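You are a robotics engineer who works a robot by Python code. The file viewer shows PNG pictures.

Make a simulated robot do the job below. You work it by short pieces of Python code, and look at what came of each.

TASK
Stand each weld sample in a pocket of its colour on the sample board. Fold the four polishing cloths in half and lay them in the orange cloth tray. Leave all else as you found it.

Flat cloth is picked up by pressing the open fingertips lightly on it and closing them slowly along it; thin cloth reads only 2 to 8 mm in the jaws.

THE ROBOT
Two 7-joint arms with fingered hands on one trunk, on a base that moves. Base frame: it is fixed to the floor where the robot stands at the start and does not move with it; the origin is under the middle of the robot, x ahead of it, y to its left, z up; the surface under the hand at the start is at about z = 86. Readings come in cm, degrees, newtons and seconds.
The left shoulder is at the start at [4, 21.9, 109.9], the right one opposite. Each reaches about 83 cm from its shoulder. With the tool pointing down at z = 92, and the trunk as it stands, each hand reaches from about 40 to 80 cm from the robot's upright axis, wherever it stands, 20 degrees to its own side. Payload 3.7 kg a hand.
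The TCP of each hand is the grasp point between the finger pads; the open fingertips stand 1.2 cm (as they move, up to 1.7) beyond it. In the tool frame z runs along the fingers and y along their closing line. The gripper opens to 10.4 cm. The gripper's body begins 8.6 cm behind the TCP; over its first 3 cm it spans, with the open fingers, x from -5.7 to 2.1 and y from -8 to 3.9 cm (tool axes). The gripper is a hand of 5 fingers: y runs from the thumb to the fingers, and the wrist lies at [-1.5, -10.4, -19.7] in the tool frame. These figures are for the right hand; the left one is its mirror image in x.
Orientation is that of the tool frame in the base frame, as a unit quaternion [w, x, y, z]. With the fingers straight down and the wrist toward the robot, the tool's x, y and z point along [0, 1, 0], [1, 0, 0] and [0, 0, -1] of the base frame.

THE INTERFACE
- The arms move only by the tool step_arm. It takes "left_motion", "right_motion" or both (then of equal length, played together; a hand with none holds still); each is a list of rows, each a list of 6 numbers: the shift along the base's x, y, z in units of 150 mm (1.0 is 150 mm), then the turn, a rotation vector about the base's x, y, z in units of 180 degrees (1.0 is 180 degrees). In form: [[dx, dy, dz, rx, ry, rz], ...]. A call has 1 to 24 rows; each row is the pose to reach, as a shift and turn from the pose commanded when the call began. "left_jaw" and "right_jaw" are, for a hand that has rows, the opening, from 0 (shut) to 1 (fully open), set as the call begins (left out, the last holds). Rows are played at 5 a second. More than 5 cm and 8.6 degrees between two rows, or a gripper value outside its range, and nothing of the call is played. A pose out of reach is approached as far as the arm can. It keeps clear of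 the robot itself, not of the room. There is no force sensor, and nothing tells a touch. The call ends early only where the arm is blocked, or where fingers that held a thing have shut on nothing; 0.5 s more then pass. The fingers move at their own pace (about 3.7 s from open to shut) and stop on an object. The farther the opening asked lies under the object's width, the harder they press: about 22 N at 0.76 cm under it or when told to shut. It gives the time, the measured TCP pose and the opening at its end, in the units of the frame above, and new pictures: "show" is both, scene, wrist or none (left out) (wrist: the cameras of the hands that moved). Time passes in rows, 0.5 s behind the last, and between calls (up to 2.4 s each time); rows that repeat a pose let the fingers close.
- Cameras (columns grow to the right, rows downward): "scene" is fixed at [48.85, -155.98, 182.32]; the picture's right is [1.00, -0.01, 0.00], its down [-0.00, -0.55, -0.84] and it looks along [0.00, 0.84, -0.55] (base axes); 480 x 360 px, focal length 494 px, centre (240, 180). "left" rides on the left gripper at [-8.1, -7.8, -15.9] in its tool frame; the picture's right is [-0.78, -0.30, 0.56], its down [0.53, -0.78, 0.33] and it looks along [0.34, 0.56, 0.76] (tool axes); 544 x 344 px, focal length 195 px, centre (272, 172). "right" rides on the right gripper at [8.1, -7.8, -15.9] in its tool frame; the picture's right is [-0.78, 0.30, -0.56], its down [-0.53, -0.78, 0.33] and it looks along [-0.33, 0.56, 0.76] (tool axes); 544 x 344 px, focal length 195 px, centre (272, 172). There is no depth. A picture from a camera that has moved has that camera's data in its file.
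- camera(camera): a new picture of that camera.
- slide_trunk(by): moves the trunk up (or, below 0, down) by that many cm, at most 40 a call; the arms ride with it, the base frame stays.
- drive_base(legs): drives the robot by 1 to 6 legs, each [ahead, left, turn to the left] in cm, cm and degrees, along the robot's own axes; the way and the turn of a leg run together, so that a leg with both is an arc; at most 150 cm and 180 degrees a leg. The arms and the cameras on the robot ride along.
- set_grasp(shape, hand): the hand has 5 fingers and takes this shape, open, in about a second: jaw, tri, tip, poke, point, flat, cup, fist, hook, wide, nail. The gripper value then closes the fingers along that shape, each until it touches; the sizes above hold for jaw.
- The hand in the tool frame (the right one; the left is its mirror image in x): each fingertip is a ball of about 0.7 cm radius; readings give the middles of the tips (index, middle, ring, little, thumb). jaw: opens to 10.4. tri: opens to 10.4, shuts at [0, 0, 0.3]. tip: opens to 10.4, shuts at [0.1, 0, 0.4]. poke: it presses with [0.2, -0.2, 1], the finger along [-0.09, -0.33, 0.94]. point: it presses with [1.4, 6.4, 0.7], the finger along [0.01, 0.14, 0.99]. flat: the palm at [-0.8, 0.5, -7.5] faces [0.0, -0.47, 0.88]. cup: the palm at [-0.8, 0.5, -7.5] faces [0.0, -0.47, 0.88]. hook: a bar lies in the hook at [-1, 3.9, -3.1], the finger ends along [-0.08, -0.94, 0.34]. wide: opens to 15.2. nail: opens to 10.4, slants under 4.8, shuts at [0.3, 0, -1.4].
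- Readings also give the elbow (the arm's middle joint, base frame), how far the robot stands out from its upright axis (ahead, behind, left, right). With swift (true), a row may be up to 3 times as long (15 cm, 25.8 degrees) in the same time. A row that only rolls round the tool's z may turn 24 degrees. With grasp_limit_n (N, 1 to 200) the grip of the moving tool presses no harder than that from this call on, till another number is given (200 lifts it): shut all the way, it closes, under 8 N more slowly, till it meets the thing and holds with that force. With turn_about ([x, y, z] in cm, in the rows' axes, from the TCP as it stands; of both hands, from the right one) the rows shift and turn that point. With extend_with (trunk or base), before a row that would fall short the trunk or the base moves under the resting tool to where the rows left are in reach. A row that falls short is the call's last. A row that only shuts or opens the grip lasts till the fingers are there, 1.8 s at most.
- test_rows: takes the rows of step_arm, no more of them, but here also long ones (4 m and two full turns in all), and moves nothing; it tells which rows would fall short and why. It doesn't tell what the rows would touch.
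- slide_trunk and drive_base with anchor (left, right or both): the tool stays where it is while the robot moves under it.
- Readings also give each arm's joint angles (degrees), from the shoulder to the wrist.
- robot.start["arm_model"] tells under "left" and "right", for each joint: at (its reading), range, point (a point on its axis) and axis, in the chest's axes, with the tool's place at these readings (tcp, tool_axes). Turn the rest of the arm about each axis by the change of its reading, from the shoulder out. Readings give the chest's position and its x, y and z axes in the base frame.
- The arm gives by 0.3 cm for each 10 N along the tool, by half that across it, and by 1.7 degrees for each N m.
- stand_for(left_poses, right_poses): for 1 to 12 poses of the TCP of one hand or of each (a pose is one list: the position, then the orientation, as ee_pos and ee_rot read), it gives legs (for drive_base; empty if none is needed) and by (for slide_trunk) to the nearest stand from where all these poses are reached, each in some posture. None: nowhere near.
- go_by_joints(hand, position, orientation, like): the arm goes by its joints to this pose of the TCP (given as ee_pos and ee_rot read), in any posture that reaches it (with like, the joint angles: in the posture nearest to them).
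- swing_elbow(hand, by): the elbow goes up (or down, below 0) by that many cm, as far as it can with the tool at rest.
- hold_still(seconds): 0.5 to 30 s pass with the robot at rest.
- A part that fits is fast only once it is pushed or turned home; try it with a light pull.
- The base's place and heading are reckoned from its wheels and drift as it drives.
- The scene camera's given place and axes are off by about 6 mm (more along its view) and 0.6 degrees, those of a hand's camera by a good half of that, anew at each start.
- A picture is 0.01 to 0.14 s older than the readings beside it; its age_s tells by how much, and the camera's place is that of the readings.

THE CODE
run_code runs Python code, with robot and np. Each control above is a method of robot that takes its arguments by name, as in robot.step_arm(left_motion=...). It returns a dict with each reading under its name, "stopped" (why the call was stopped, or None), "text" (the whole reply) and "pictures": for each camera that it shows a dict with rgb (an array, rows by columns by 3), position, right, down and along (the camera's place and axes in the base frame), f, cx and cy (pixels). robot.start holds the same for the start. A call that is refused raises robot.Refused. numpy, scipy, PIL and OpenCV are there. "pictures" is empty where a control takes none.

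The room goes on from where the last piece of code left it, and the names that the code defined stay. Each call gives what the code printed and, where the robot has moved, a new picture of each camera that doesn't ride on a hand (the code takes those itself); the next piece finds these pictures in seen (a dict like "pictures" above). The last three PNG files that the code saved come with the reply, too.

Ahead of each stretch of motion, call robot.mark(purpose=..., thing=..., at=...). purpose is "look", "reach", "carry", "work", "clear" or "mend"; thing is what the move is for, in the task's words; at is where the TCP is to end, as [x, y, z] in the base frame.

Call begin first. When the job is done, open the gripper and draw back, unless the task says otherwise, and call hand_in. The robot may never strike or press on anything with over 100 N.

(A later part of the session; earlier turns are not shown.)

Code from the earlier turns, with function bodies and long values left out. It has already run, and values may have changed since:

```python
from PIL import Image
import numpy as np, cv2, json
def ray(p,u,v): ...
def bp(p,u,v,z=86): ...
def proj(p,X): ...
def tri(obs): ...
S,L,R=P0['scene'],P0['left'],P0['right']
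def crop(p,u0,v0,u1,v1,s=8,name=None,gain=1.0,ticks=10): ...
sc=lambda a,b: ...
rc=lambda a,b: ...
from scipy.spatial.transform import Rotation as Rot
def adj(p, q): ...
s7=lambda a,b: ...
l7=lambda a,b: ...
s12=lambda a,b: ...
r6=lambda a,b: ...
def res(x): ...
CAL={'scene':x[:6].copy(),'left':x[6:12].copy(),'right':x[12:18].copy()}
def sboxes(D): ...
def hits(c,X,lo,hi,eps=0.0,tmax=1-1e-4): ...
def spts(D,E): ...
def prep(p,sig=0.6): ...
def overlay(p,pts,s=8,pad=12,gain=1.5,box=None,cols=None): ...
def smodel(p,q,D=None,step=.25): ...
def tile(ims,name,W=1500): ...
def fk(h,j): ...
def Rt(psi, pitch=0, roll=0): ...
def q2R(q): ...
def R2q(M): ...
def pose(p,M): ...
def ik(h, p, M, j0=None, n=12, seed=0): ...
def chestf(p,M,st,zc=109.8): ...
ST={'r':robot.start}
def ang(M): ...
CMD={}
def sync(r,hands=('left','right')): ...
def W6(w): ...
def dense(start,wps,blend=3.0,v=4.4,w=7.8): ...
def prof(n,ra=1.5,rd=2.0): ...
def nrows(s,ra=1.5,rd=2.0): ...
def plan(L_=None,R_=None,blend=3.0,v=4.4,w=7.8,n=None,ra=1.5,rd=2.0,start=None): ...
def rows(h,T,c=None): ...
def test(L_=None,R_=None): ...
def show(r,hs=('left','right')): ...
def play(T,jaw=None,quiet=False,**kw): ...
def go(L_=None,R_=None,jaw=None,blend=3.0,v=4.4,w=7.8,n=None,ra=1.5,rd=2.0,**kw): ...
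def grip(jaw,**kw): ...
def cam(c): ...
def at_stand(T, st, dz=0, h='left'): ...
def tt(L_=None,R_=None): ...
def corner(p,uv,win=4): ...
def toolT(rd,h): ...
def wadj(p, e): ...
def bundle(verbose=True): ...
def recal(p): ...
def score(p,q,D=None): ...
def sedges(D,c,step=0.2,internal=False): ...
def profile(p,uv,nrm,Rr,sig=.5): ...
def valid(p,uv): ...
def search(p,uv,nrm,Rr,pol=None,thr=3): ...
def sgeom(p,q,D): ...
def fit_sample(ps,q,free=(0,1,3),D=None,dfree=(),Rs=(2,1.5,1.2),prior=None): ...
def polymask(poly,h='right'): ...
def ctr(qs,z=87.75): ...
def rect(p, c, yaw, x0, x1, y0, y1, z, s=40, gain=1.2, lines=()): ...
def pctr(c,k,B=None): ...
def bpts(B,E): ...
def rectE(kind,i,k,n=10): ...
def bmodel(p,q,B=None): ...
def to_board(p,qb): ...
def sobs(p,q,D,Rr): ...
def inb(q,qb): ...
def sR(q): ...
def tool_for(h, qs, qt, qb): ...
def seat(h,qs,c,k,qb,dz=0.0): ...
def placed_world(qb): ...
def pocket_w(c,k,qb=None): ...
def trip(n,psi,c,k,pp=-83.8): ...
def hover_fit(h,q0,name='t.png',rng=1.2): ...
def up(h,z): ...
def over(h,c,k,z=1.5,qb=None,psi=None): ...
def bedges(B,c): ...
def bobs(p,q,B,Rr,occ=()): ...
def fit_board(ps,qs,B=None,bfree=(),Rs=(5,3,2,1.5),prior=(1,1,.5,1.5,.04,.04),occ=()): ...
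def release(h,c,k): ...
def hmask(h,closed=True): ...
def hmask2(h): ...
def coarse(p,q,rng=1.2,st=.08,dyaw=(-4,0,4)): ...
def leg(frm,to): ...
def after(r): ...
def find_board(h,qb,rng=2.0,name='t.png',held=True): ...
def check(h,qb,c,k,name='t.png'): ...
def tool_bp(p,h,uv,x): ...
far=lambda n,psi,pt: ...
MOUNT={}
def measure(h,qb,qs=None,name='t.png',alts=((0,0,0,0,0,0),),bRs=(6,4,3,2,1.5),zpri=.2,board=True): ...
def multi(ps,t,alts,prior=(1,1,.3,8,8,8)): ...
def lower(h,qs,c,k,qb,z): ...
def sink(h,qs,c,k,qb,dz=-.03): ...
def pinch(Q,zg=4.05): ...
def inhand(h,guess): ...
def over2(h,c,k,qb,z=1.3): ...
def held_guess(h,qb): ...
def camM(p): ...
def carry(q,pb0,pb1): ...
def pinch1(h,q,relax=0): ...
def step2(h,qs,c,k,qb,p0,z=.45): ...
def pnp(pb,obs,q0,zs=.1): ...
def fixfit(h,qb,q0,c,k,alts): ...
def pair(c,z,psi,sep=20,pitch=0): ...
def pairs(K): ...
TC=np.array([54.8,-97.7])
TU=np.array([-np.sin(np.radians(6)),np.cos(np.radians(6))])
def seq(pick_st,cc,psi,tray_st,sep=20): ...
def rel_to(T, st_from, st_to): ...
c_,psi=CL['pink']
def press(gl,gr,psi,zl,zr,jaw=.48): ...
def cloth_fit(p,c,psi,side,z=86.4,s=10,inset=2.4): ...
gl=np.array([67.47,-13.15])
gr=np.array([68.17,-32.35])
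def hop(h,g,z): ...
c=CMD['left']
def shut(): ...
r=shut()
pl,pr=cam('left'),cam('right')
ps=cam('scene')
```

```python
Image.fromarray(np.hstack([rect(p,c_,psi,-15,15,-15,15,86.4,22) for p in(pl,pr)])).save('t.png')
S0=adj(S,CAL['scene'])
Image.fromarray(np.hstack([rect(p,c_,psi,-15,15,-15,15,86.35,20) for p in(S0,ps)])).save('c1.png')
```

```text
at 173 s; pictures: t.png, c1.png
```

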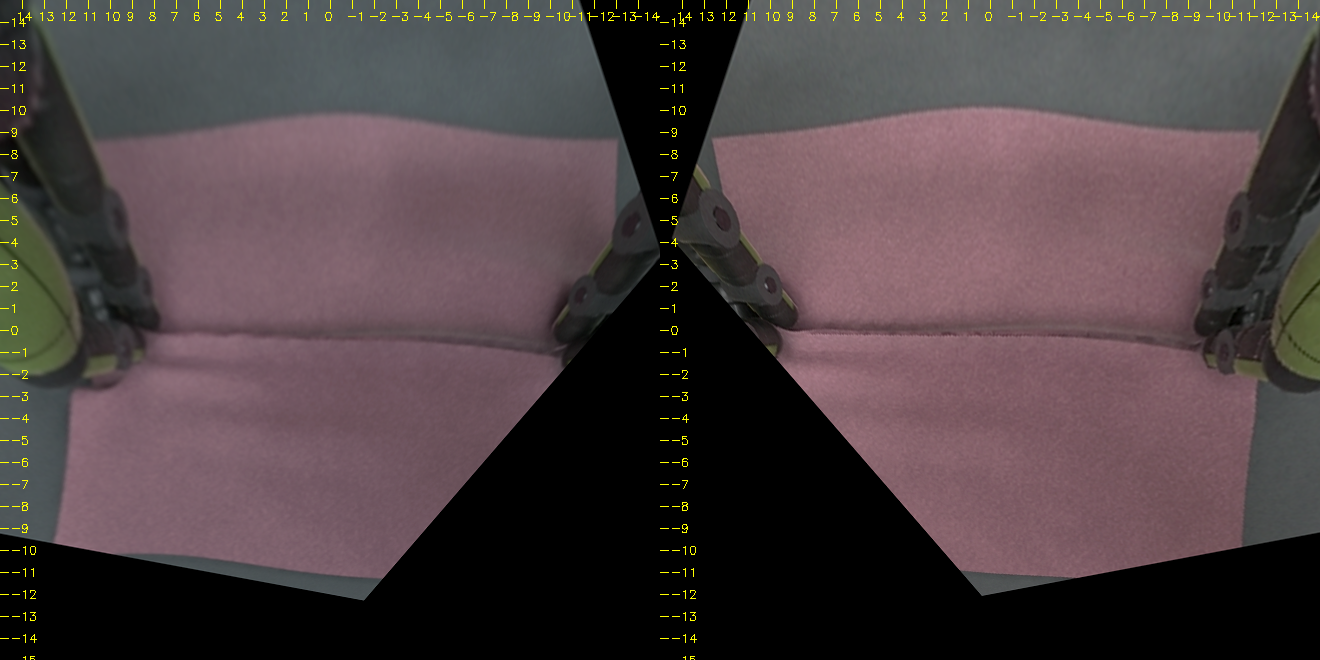

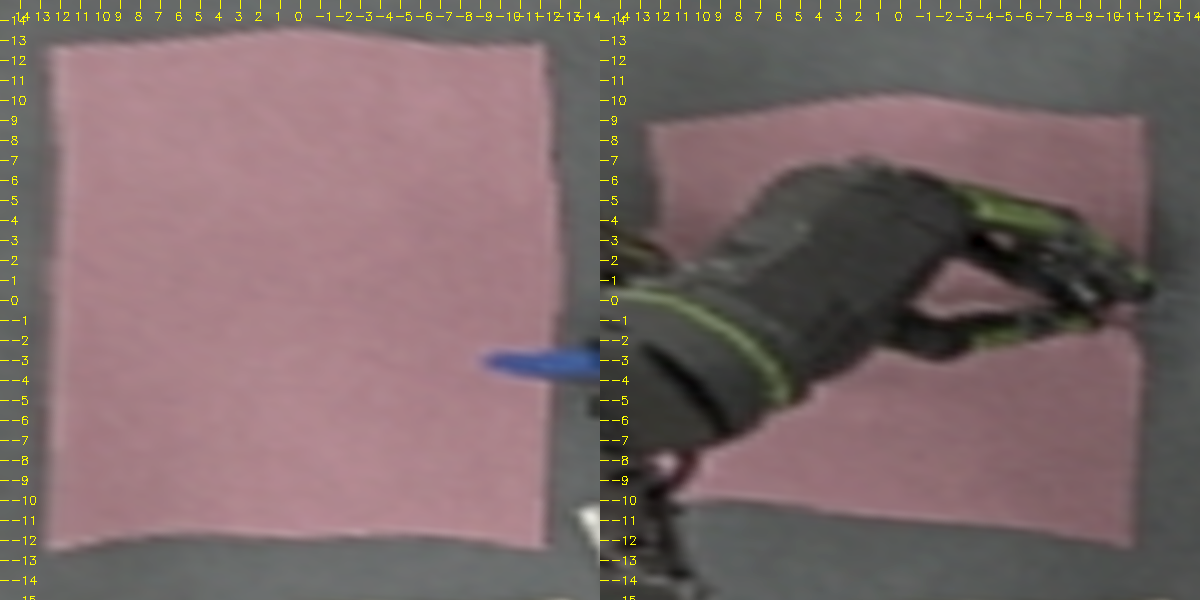

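```python
r=go([up('left',105.5)],[up('right',105.5)],v=2.8,ra=3,rd=2.5);print(r['left_fingertips'],r['right_fingertips'])
```

```text
left pos [67.5, -13.2, 105.5] ang [1.8 1.1 0.2] cmd [ 67.47 -13.15 105.5    1.8    1.     0.  ] w 0.0 j [96.9, 29.5, -90.0, 92.2, 61.4, -76.6, 66.4] elb [40.5, 12.61, 123.41]
right pos [68.17, -32.33, 105.53] ang [ 1.8  0.8 -0. ] cmd [ 68.17 -32.35 105.5    1.8    1.     0.  ] w 0.0 j [111.2, 27.9, -110.3, 91.6, -107.3, 62.9, -109.7] elb [41.09, -58.3, 129.78]
t 177.4 stopped None chest [9.41, -24.0, 119.89] base [9.0, -24.1, 1.6]
[[-0.59, 0.29, 0.45], [1.31, -0.06, 0.4], [2.74, 0.0, 0.08], [4.32, 0.22, -1.16], [0.06, -0.89, 0.09]] [[0.57, -0.19, 0.31], [-0.82, -0.36, 0.32], [-2.71, -0.12, 0.06], [-4.29, 0.2, -1.22], [0.07, -1.36, 0.11]]
at 177 s; pictures: scene
```

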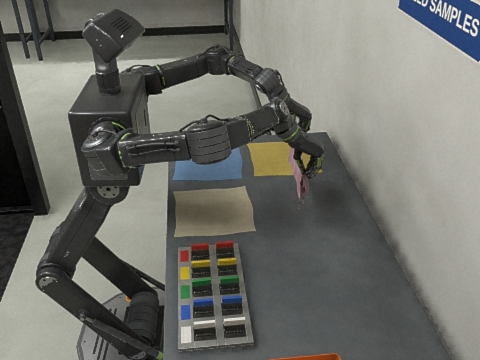

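```python
pl,pr=cam('left'),cam('right');ps=cam('scene');tile([pl['rgb'],pr['rgb'],crop(ps,245,100,365,235,6,gain=1.3)],'t.png',W=1200)
```

```text
at 178 s; pictures: t.png
```

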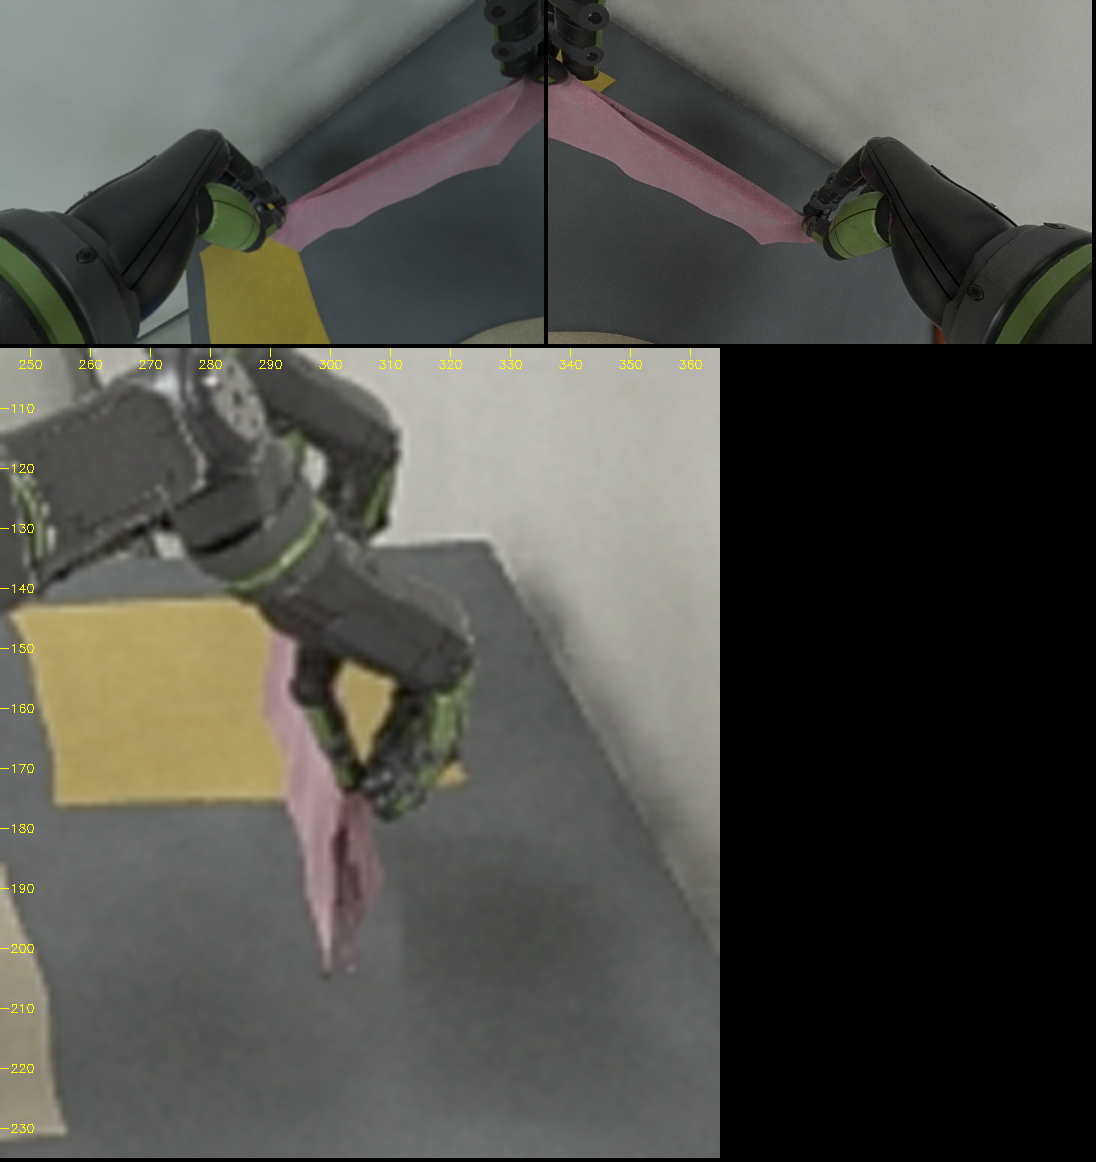

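```python
d=ray(ps,299.5,204.5);print('hem z',(ps['position']+d*(-34-ps['position'][1])/d[1]).round(1))
TRAY_ST=(12,-67,-42)
def to_tray(name,z=107,legs_via=None,slack=.4,off=6):
    cl,cr=CMD['left'],CMD['right']; sep=np.linalg.norm(cl[:2]-cr[:2])-slack; c0=(cl[:2]+cr[:2])/2; psi0=np.degrees(np.arctan2(*(cl[:2]-cr[:2])[::-1]))-90
    b0=ST['r']['robot x, y, heading']; e=rel_to([[*(TC-TU*off),z,-84]],b0,TRAY_ST)[0]
    n=int(max(abs(e[3]-psi0)/5.5,np.linalg.norm(e[:2]-c0)/3,abs(z-cl[2])/2.5))+3; u=prof(n,2.5,2.5)[0]
    K=[(c0+(np.array(e[:2])-c0)*t,cl[2]+(z-cl[2])*t,psi0+(e[3]-psi0)*t,sep+slack*(1-t),1+4*t) for t in u]; Lr,Rr=pairs(K)
    T={'left':np.array(Lr),'right':np.array(Rr)}; s=tt(Lr,Rr);print(n,s,np.round(e,1));assert 'every' in s
    robot.mark(purpose='carry',thing=name+' polishing cloth',at=[64.0,-92.0,88.3])
    r=play(T); pts_=[b0]+(legs_via or [])+[TRAY_ST]
    r=robot.drive_base(legs=[leg(a,b) for a,b in zip(pts_[:-1],pts_[1:])]);after(r);print(r['left_fingertips'],r['right_fingertips']); return sep
def arc_pts(a,b,n=8):
    l=leg(a,b);out=[]
    for t in np.linspace(0,1,n):
        th=np.radians(l[2]*t);d=np.array(l[:2])*t
        if abs(th)>1e-4: d=np.array([[np.sin(th),-(1-np.cos(th))],[1-np.cos(th),np.sin(th)]])/th@d
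        w=np.array(a[:2])+Rot.from_euler('z',a[2],degrees=True).apply([*d,0])[:2]; out.append([*w,a[2]+l[2]*t,21.5-w[1]*.107-w[0]])
    return np.round(out,1)
print(arc_pts(ST['r']['robot x, y, heading'],TRAY_ST))
```

```text
hem z [ 66.2 -34.   94.8]
[[  9.  -24.1   1.6  15.1]
 [ 11.4 -29.9  -4.6  13.3]
 [ 13.2 -35.9 -10.9  12.1]
 [ 14.3 -42.1 -17.1  11.7]
 [ 14.8 -48.4 -23.3  11.9]
 [ 14.5 -54.7 -29.5  12.8]
 [ 13.6 -60.9 -35.8  14.4]
 [ 12.  -67.  -42.   16.7]]
at 178 s; pictures: none, as the robot has not moved
```

```python
SEP=to_tray('pink',z=106)
```

```text
10 every row is in reach [ 65.7 -20.7 106.  -40.4   0.    0. ]
left pos [71.89, -13.49, 105.96] ang [-40.3   4.9  -0.1] cmd [ 71.83 -13.54 106.   -40.4    5.     0.  ] w 0.0 j [90.9, 30.9, -81.7, 74.2, 86.9, -56.6, 2.0] elb [40.4, 13.2, 120.7]
right pos [59.67, -27.76, 105.98] ang [-40.1   5.1  -0.2] cmd [ 59.64 -27.87 106.   -40.4    5.     0.  ] w 0.0 j [115.2, 9.7, -110.4, 96.8, -101.6, 96.1, -55.8] elb [42.51, -48.59, 132.8]
t 181.7 stopped None chest [9.4, -23.89, 119.91] base [9.01, -24.1, 1.6]
left pos [65.49, -101.82, 105.96] ang [-82.4   5.2  -0.1] cmd [  65.49 -101.82  105.96  -82.42    5.16   -0.11] w 0.0 j [90.8, 31.0, -81.7, 74.5, 86.8, -56.4, 2.1] elb [60.11, -60.7, 120.6]
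right pos [46.83, -104.21, 105.93] ang [-82.4   5.   -0.2] cmd [  46.83 -104.21  105.93  -82.42    5.04   -0.22] w 0.0 j [115.2, 9.8, -110.4, 96.9, -101.7, 96.1, -55.9] elb [20.11, -108.09, 132.81]
t 184.9 stopped None chest [12.23, -67.57, 119.9] base [11.92, -67.36, -40.6]
[-43.6, 3.5] [68.0, 32.0, 44.0, 32.0]
[[-0.53, 0.37, 0.56], [1.21, -0.17, 0.46], [2.74, 0.0, 0.08], [4.32, 0.22, -1.16], [-0.05, -0.81, 0.13]] [[0.55, -0.25, 0.17], [-0.82, -0.36, 0.32], [-2.71, -0.12, 0.06], [-4.29, 0.2, -1.22], [0.01, -1.17, 0.26]]
at 185 s; pictures: scene
```

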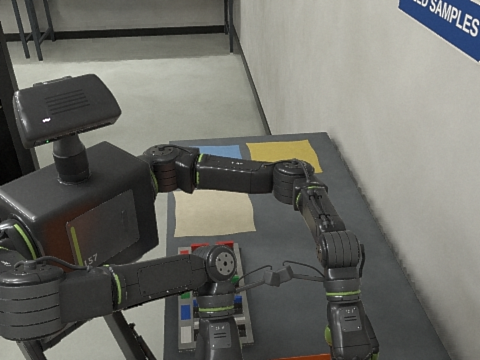

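```python
pl,pr=cam('left'),cam('right')
RIM=[(-16.6,-11.65,-16.6,11.65),(16.6,-11.65,16.6,11.65),(-16.6,-11.65,16.6,-11.65),(-16.6,11.65,16.6,11.65)]
tile([pl['rgb'],pr['rgb']]+[rect(p,TC,6,-20,20,-16,16,90.7,20,lines=RIM) for p in(pl,pr)],'t.png',W=1300)
```

```text
at 186 s; pictures: t.png
```

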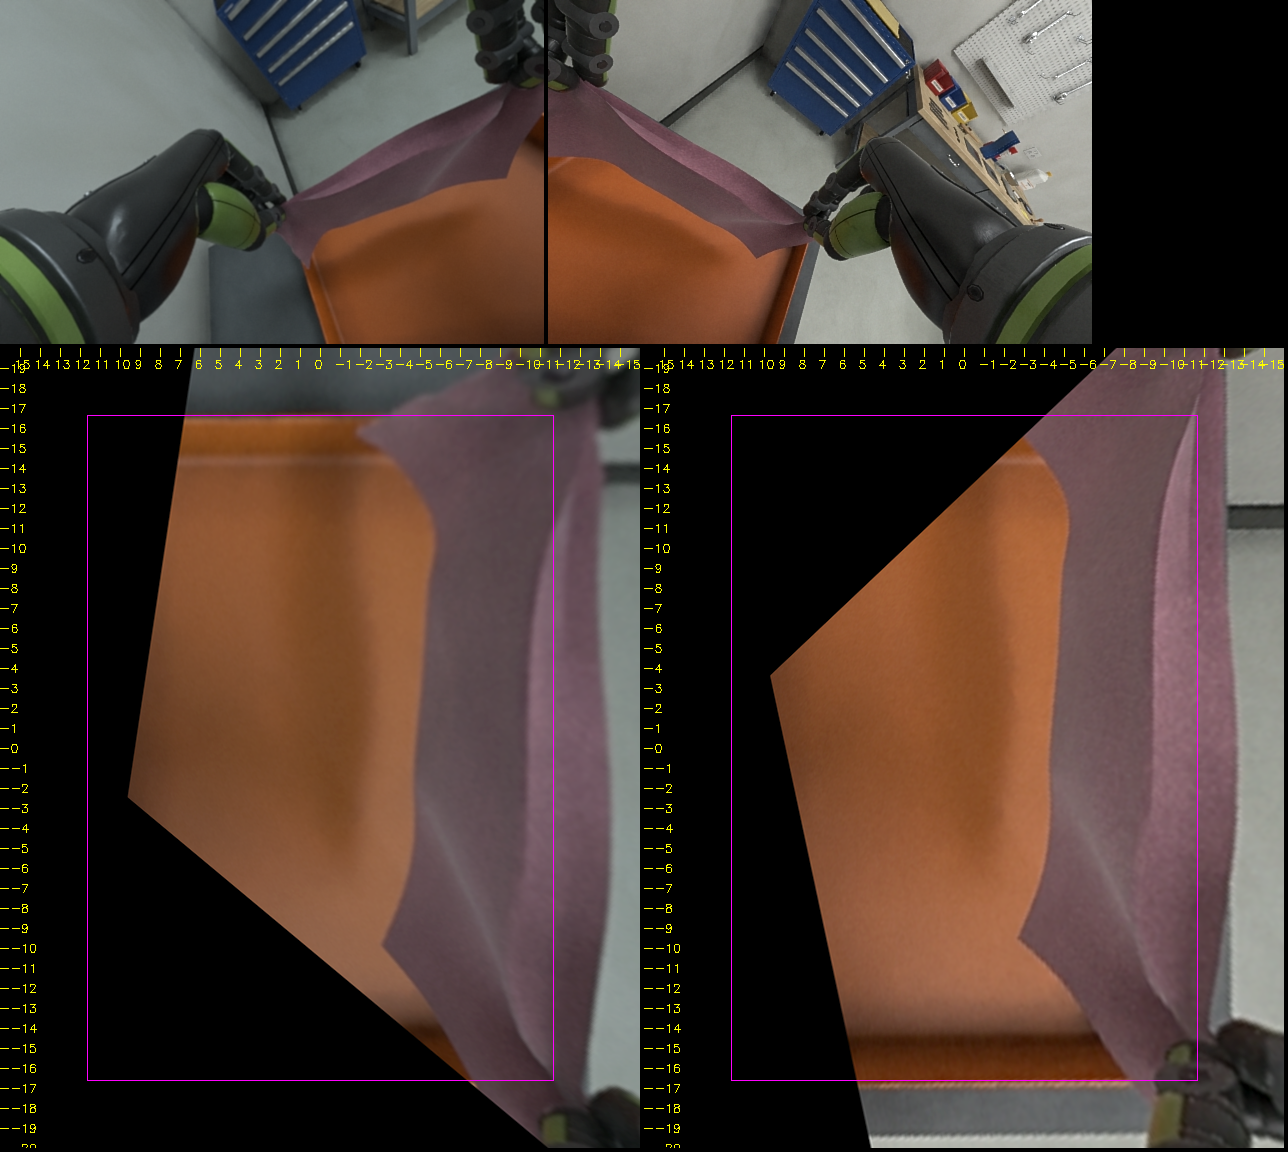

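```python
def tf(X): return np.r_[Rot.from_euler('z',-6,degrees=True).apply([X[0]-TC[0],X[1]-TC[1],0])[:2],X[2]].round(1)
X,e=tri([(pl,*corner(pl,(508,178))),(pr,*corner(pr,(208.5,258)))]);print('right hem corner',tf(X),e,'left corner',tf(bp(pl,305,269,94.5)))
print('tcp',tf(ST['r']['left_ee_pos']),tf(ST['r']['right_ee_pos']))
ps=cam('scene');pts_=[]
for h in('left','right'):
    tp,M=toolT(ST['r'],h);pts_.append(tp+M@MOUNT[h][:3]);pts_.append(tp+M@np.array([1.5 if h=='left' else -1.5,-10.4,-19.7]))
print(np.round(pts_,1))
tile([overlay(ps,[np.array(pts_)],s=6,box=(185,215,390,360),gain=1.5)],'t.png')
```

```text
right hem corner [-8.5 -2.1 94.2] [0.15, 0.15] left corner [14.6 -1.3 94.5]
tcp [ 10.2  -5.2 106. ] [ -8.6  -5.6 105.9]
[[ 56.3 -93.7 121.1]
 [ 65.4 -89.6 124.6]
 [ 53.8 -94.1 121.1]
 [ 43.8 -92.4 124.6]]
at 186 s; pictures: t.png
```

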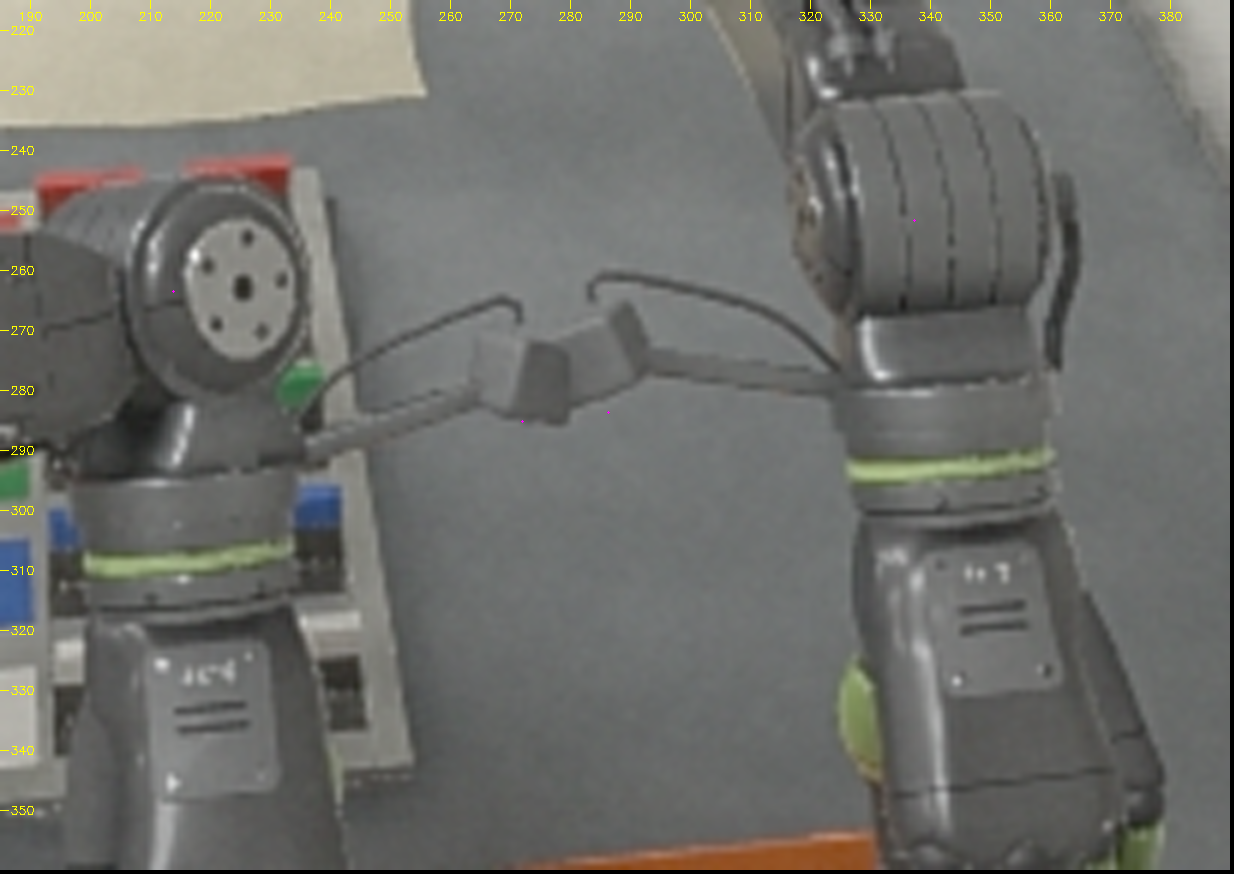

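```python
TQ=np.array([54.6,-97.7,6.0])   # tray in the told frame
def tpose(x,y,z,pitch,sep,roll=4):
    c=TQ[:2]+Rot.from_euler('z',TQ[2],degrees=True).apply([x,y,0])[:2]; l,r_=pair(c,z,TQ[2]-90,sep,pitch); l[5]=-roll;r_[5]=roll; return l,r_
def tgo(K,sep,jaw=None,roll=4,**kw):
    P_=[tpose(*k,sep,roll) for k in K]; T=plan([p[0] for p in P_],[p[1] for p in P_],**kw); s=tt(T['left'],T['right']);print(len(T['left']),s);assert 'every' in s
    return play(T,jaw)
SEP=19.2
r=tgo([(-.8,4.5,101,0)],SEP,v=2.2,ra=2.5,rd=2.5)
```

```text
8 every row is in reach
left pos [62.87, -92.29, 101.01] ang [-84.1   0.3  -3.9] cmd [ 62.88 -92.3  101.   -84.     0.    -4.  ] w 0.0 j [85.1, 46.0, -81.5, 93.1, 87.9, -57.8, 4.4] elb [61.0, -52.43, 118.3]
right pos [43.76, -94.28, 101.04] ang [-83.8   0.1   4.1] cmd [ 43.79 -94.31 101.   -84.     0.     4.  ] w 0.0 j [110.7, 4.1, -107.4, 108.6, -99.6, 97.2, -34.0] elb [23.01, -106.32, 130.63]
t 188.6 stopped None chest [12.23, -67.4, 119.89] base [11.92, -67.36, -40.6]
at 189 s; pictures: scene
```

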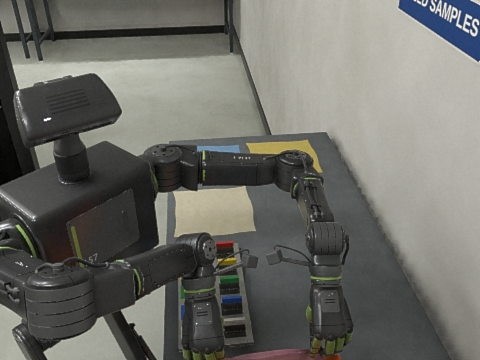

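```python
def look_tray(z=90.7,name='t.png',raw=True):
    global pl,pr
    pl,pr=cam('left'),cam('right')
    tile(([pl['rgb'],pr['rgb']] if raw else [])+[rect(p,TQ[:2],TQ[2],-19,19,-16,16,z,20,lines=RIM) for p in(pl,pr)],name,W=1300)
look_tray()
```

```text
at 189 s; pictures: t.png
```

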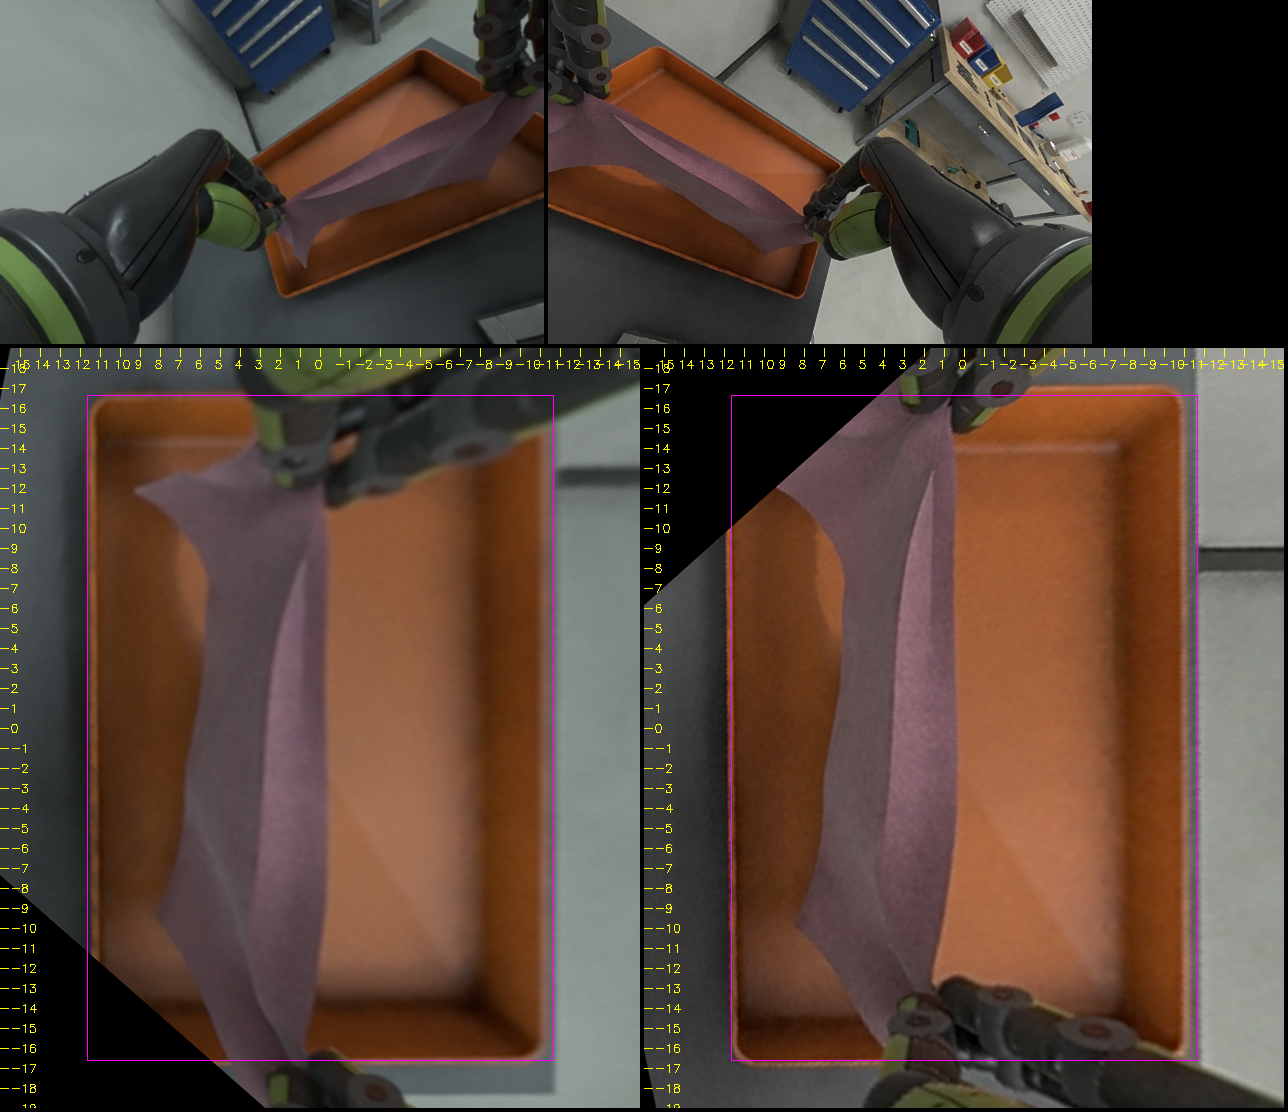

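```python
LAY=[(-.8,4.3,98.3,0),(-.7,2.2,95.5,-1),(-.5,-1.2,92.2,-3),(-.4,-3.8,89.7,-5),(-.3,-4.9,88.4,-5)]
r=tgo(LAY,SEP,v=1.6,ra=2,rd=2.5,blend=2)
```

```text
13 every row is in reach
left pos [64.32, -101.55, 88.39] ang [-84.   -4.8  -3.7] cmd [  64.36 -101.6    88.4   -84.     -5.     -4.  ] w 0.0 j [76.0, 23.3, -85.2, 61.0, 86.3, -51.2, -6.7] elb [58.19, -64.2, 112.89]
right pos [45.21, -103.61, 88.41] ang [-84.   -4.8   4. ] cmd [  45.27 -103.61   88.4   -84.     -5.      4.  ] w 0.0 j [97.4, 12.6, -119.8, 98.7, -114.7, 80.1, -42.4] elb [20.8, -110.88, 123.01]
t 192.7 stopped None chest [12.21, -67.51, 119.95] base [11.92, -67.36, -40.6]
at 193 s; pictures: scene
```

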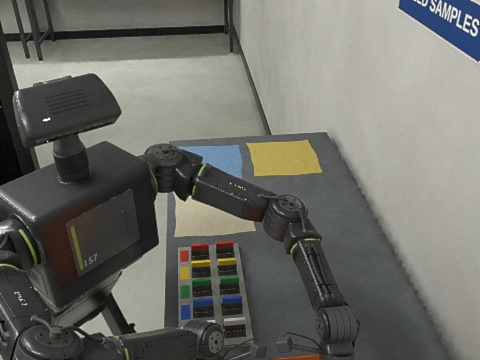

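```python
look_tray(86.8)
```

```text
at 193 s; pictures: t.png
```

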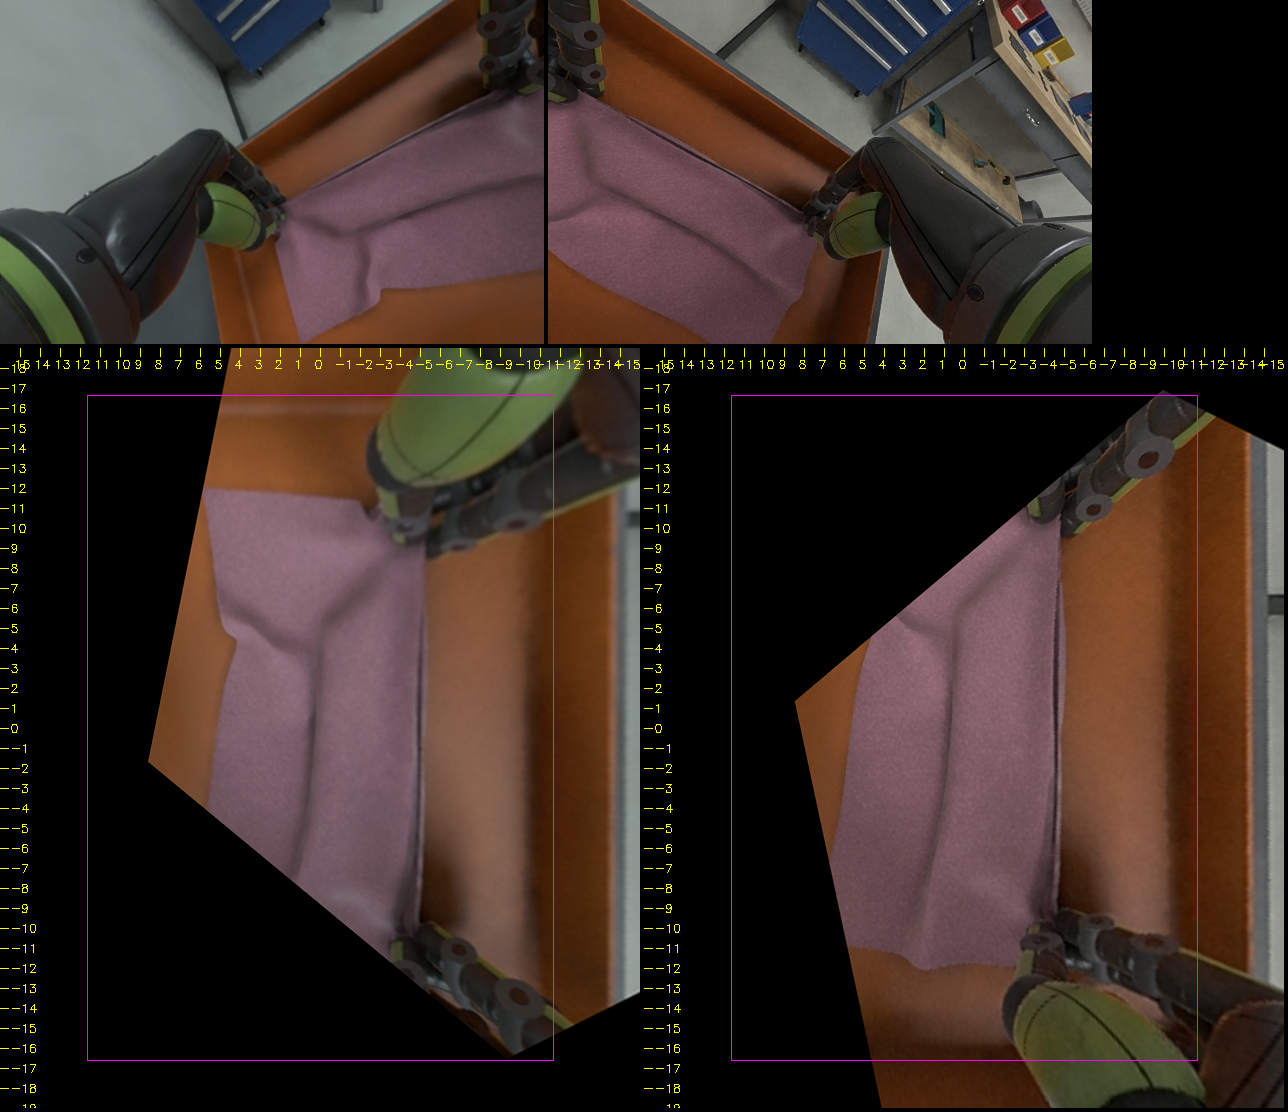

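```python
tile([crop(pl,260,80,544,344,5,gain=1.5,ticks=20)],'c1.png');tile([crop(pr,0,80,284,344,5,gain=1.4,ticks=20)],'c2.png')
```

```text
at 193 s; pictures: c1.png, c2.png
```

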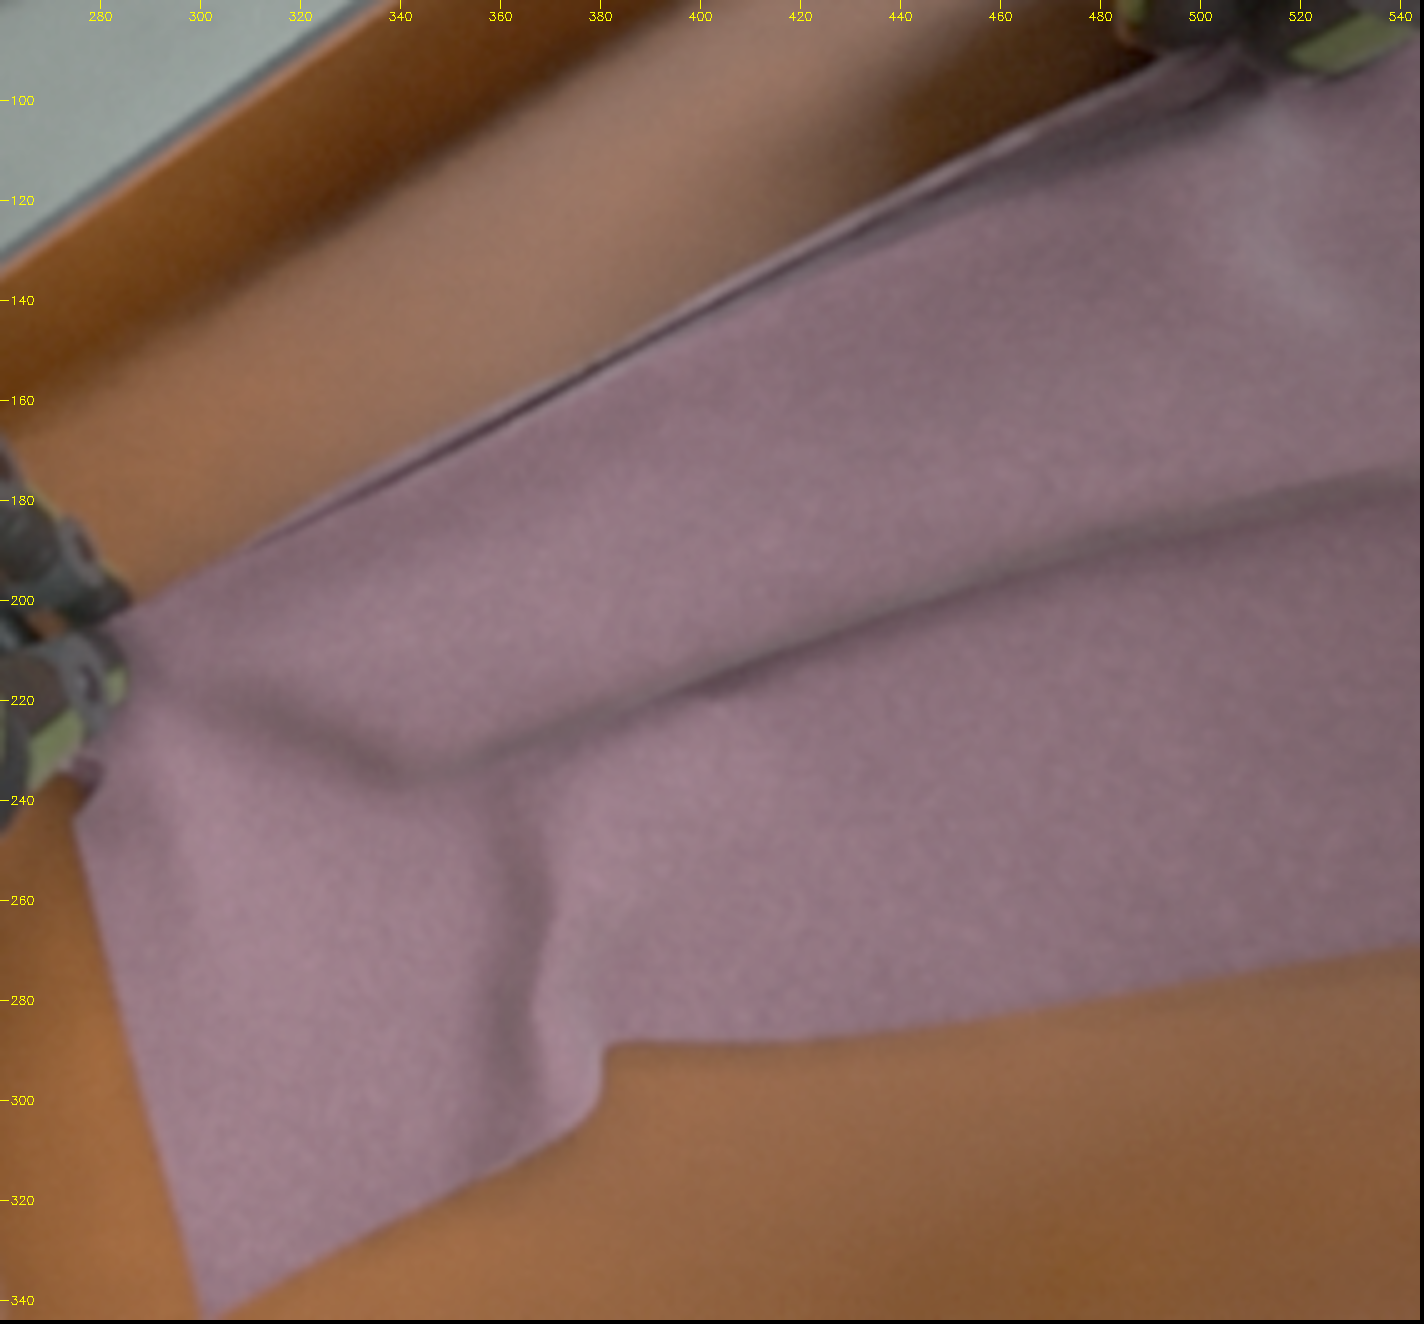

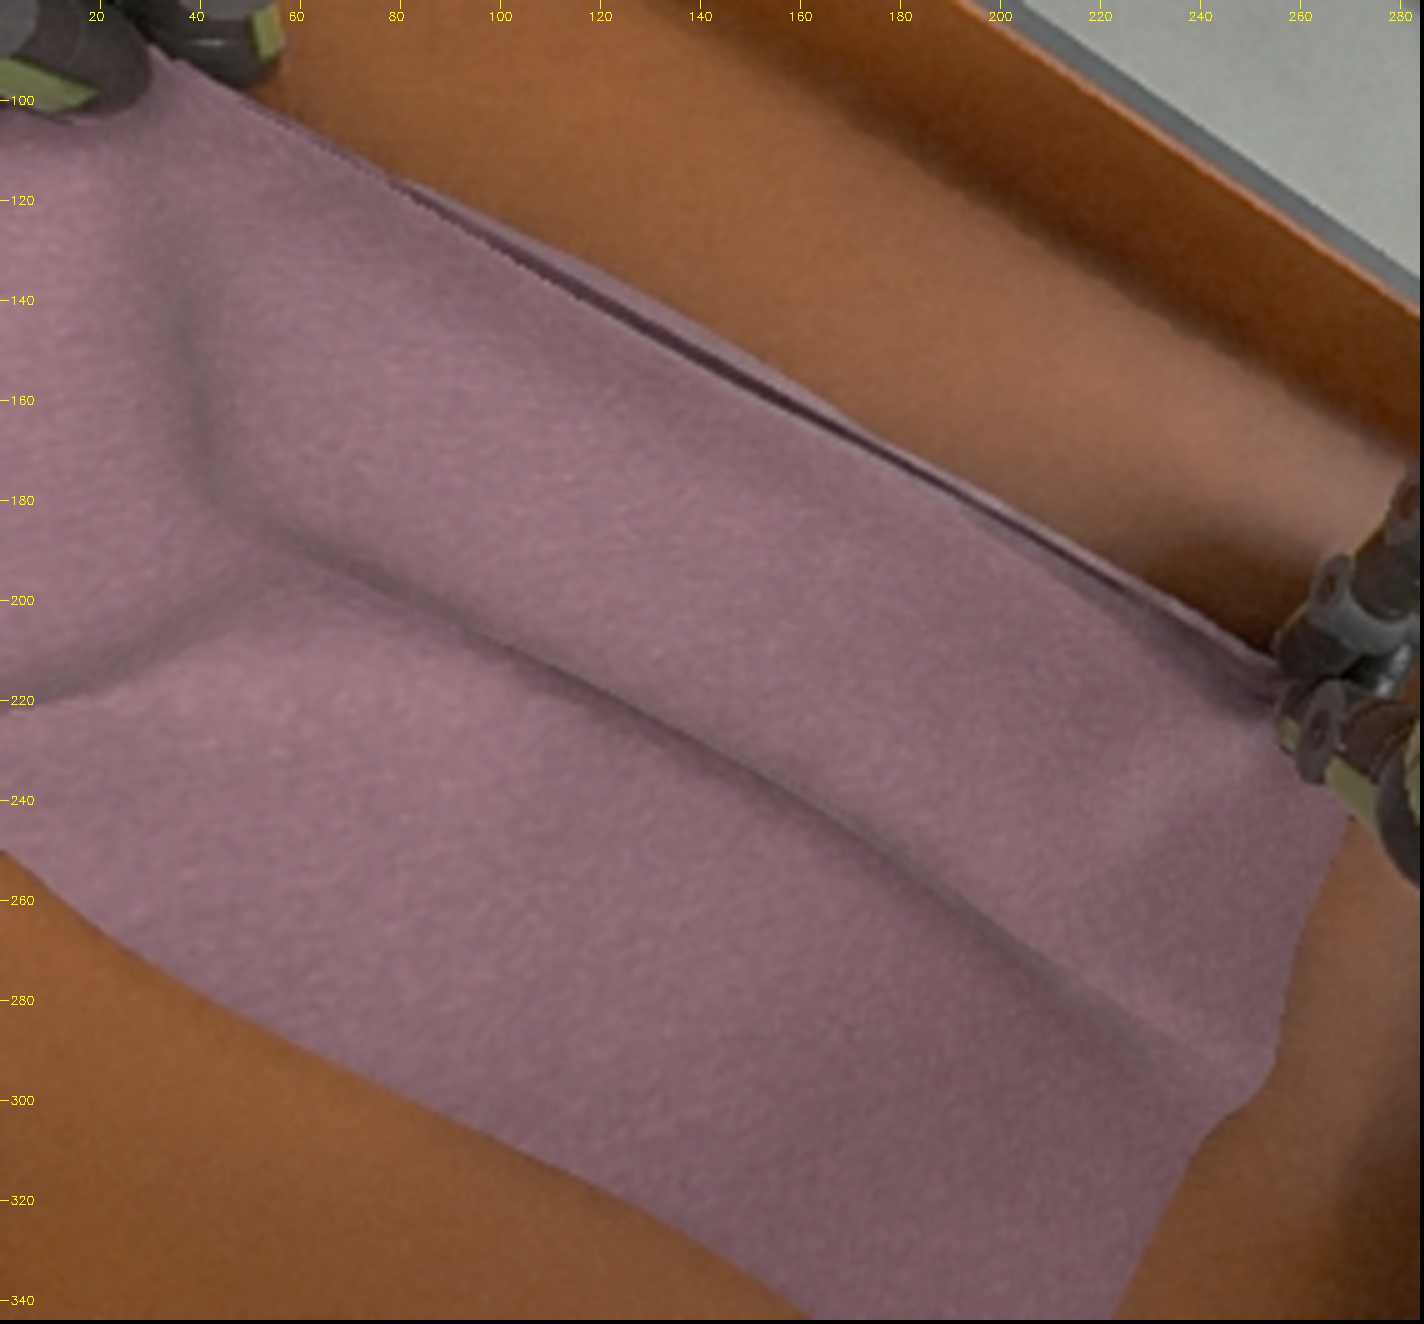

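```python
plA,prA=pl,pr
r=tgo([(-.3,-6.8,88.4,3)],SEP+.5,v=1.0,ra=1.5,rd=1.5)
look_tray(86.8,raw=False)
```

```text
4 every row is in reach
left pos [64.7, -103.47, 88.46] ang [-84.2   3.   -4.2] cmd [  64.81 -103.46   88.4   -84.      3.     -4.  ] w 0.0 j [74.2, 24.1, -84.3, 61.2, 88.2, -43.1, -10.0] elb [58.2, -63.69, 112.0]
right pos [45.3, -105.51, 88.55] ang [-83.9   3.2   4.2] cmd [  45.22 -105.52   88.4   -84.      3.      4.  ] w 0.0 j [94.5, 12.3, -118.8, 98.7, -122.7, 87.3, -41.1] elb [21.0, -110.79, 121.49]
t 194.0 stopped None chest [12.2, -67.49, 119.92] base [11.92, -67.36, -40.6]
at 194 s; pictures: scene, t.png
```

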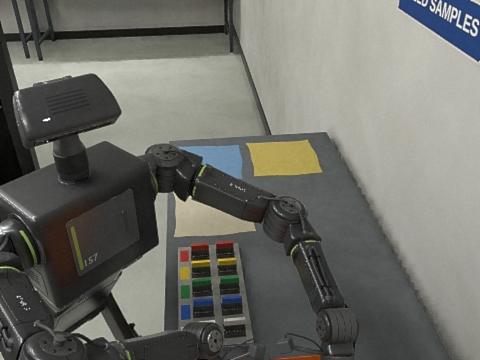

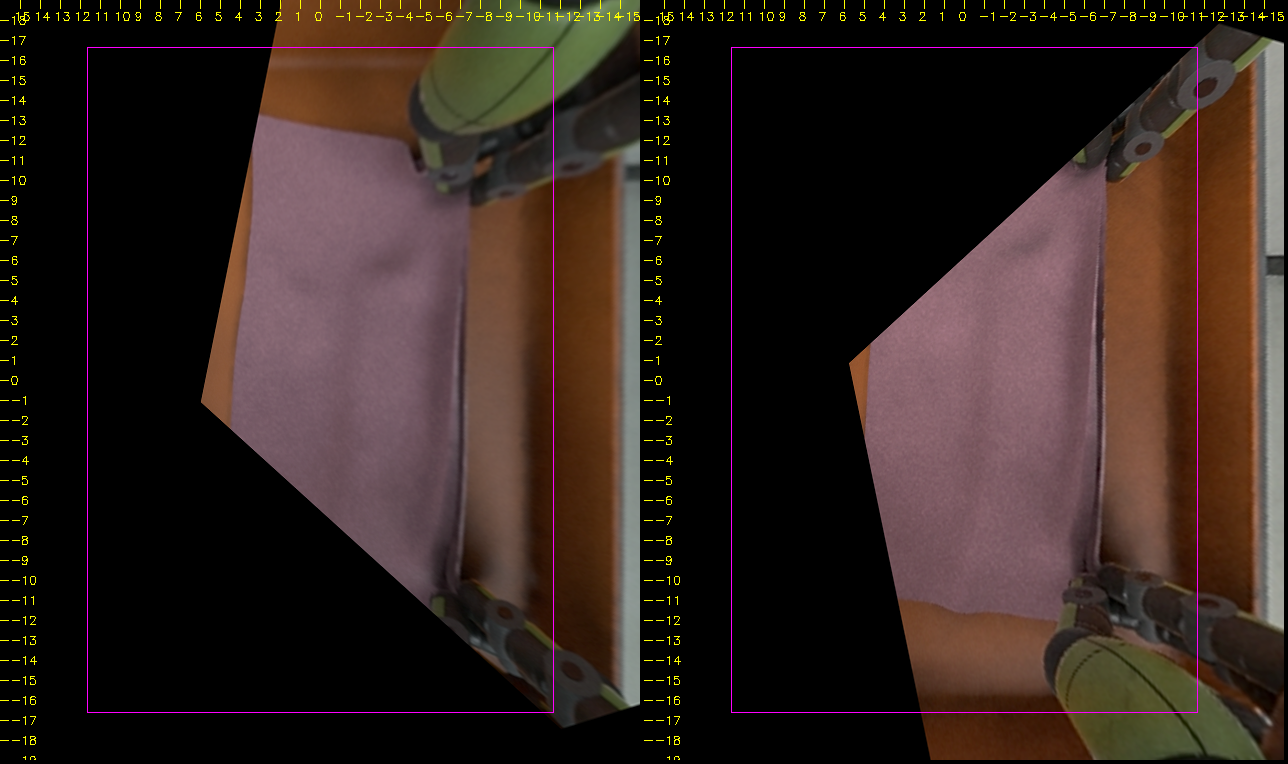

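```python
import inspect
look_tray(87.0,'t.png')
ps=cam('scene'); Image.fromarray(cv2.resize(ps['rgb'],None,fx=2.5,fy=2.5,interpolation=cv2.INTER_CUBIC)).save('s.png')
```

```text
at 194 s; pictures: t.png, s.png
```

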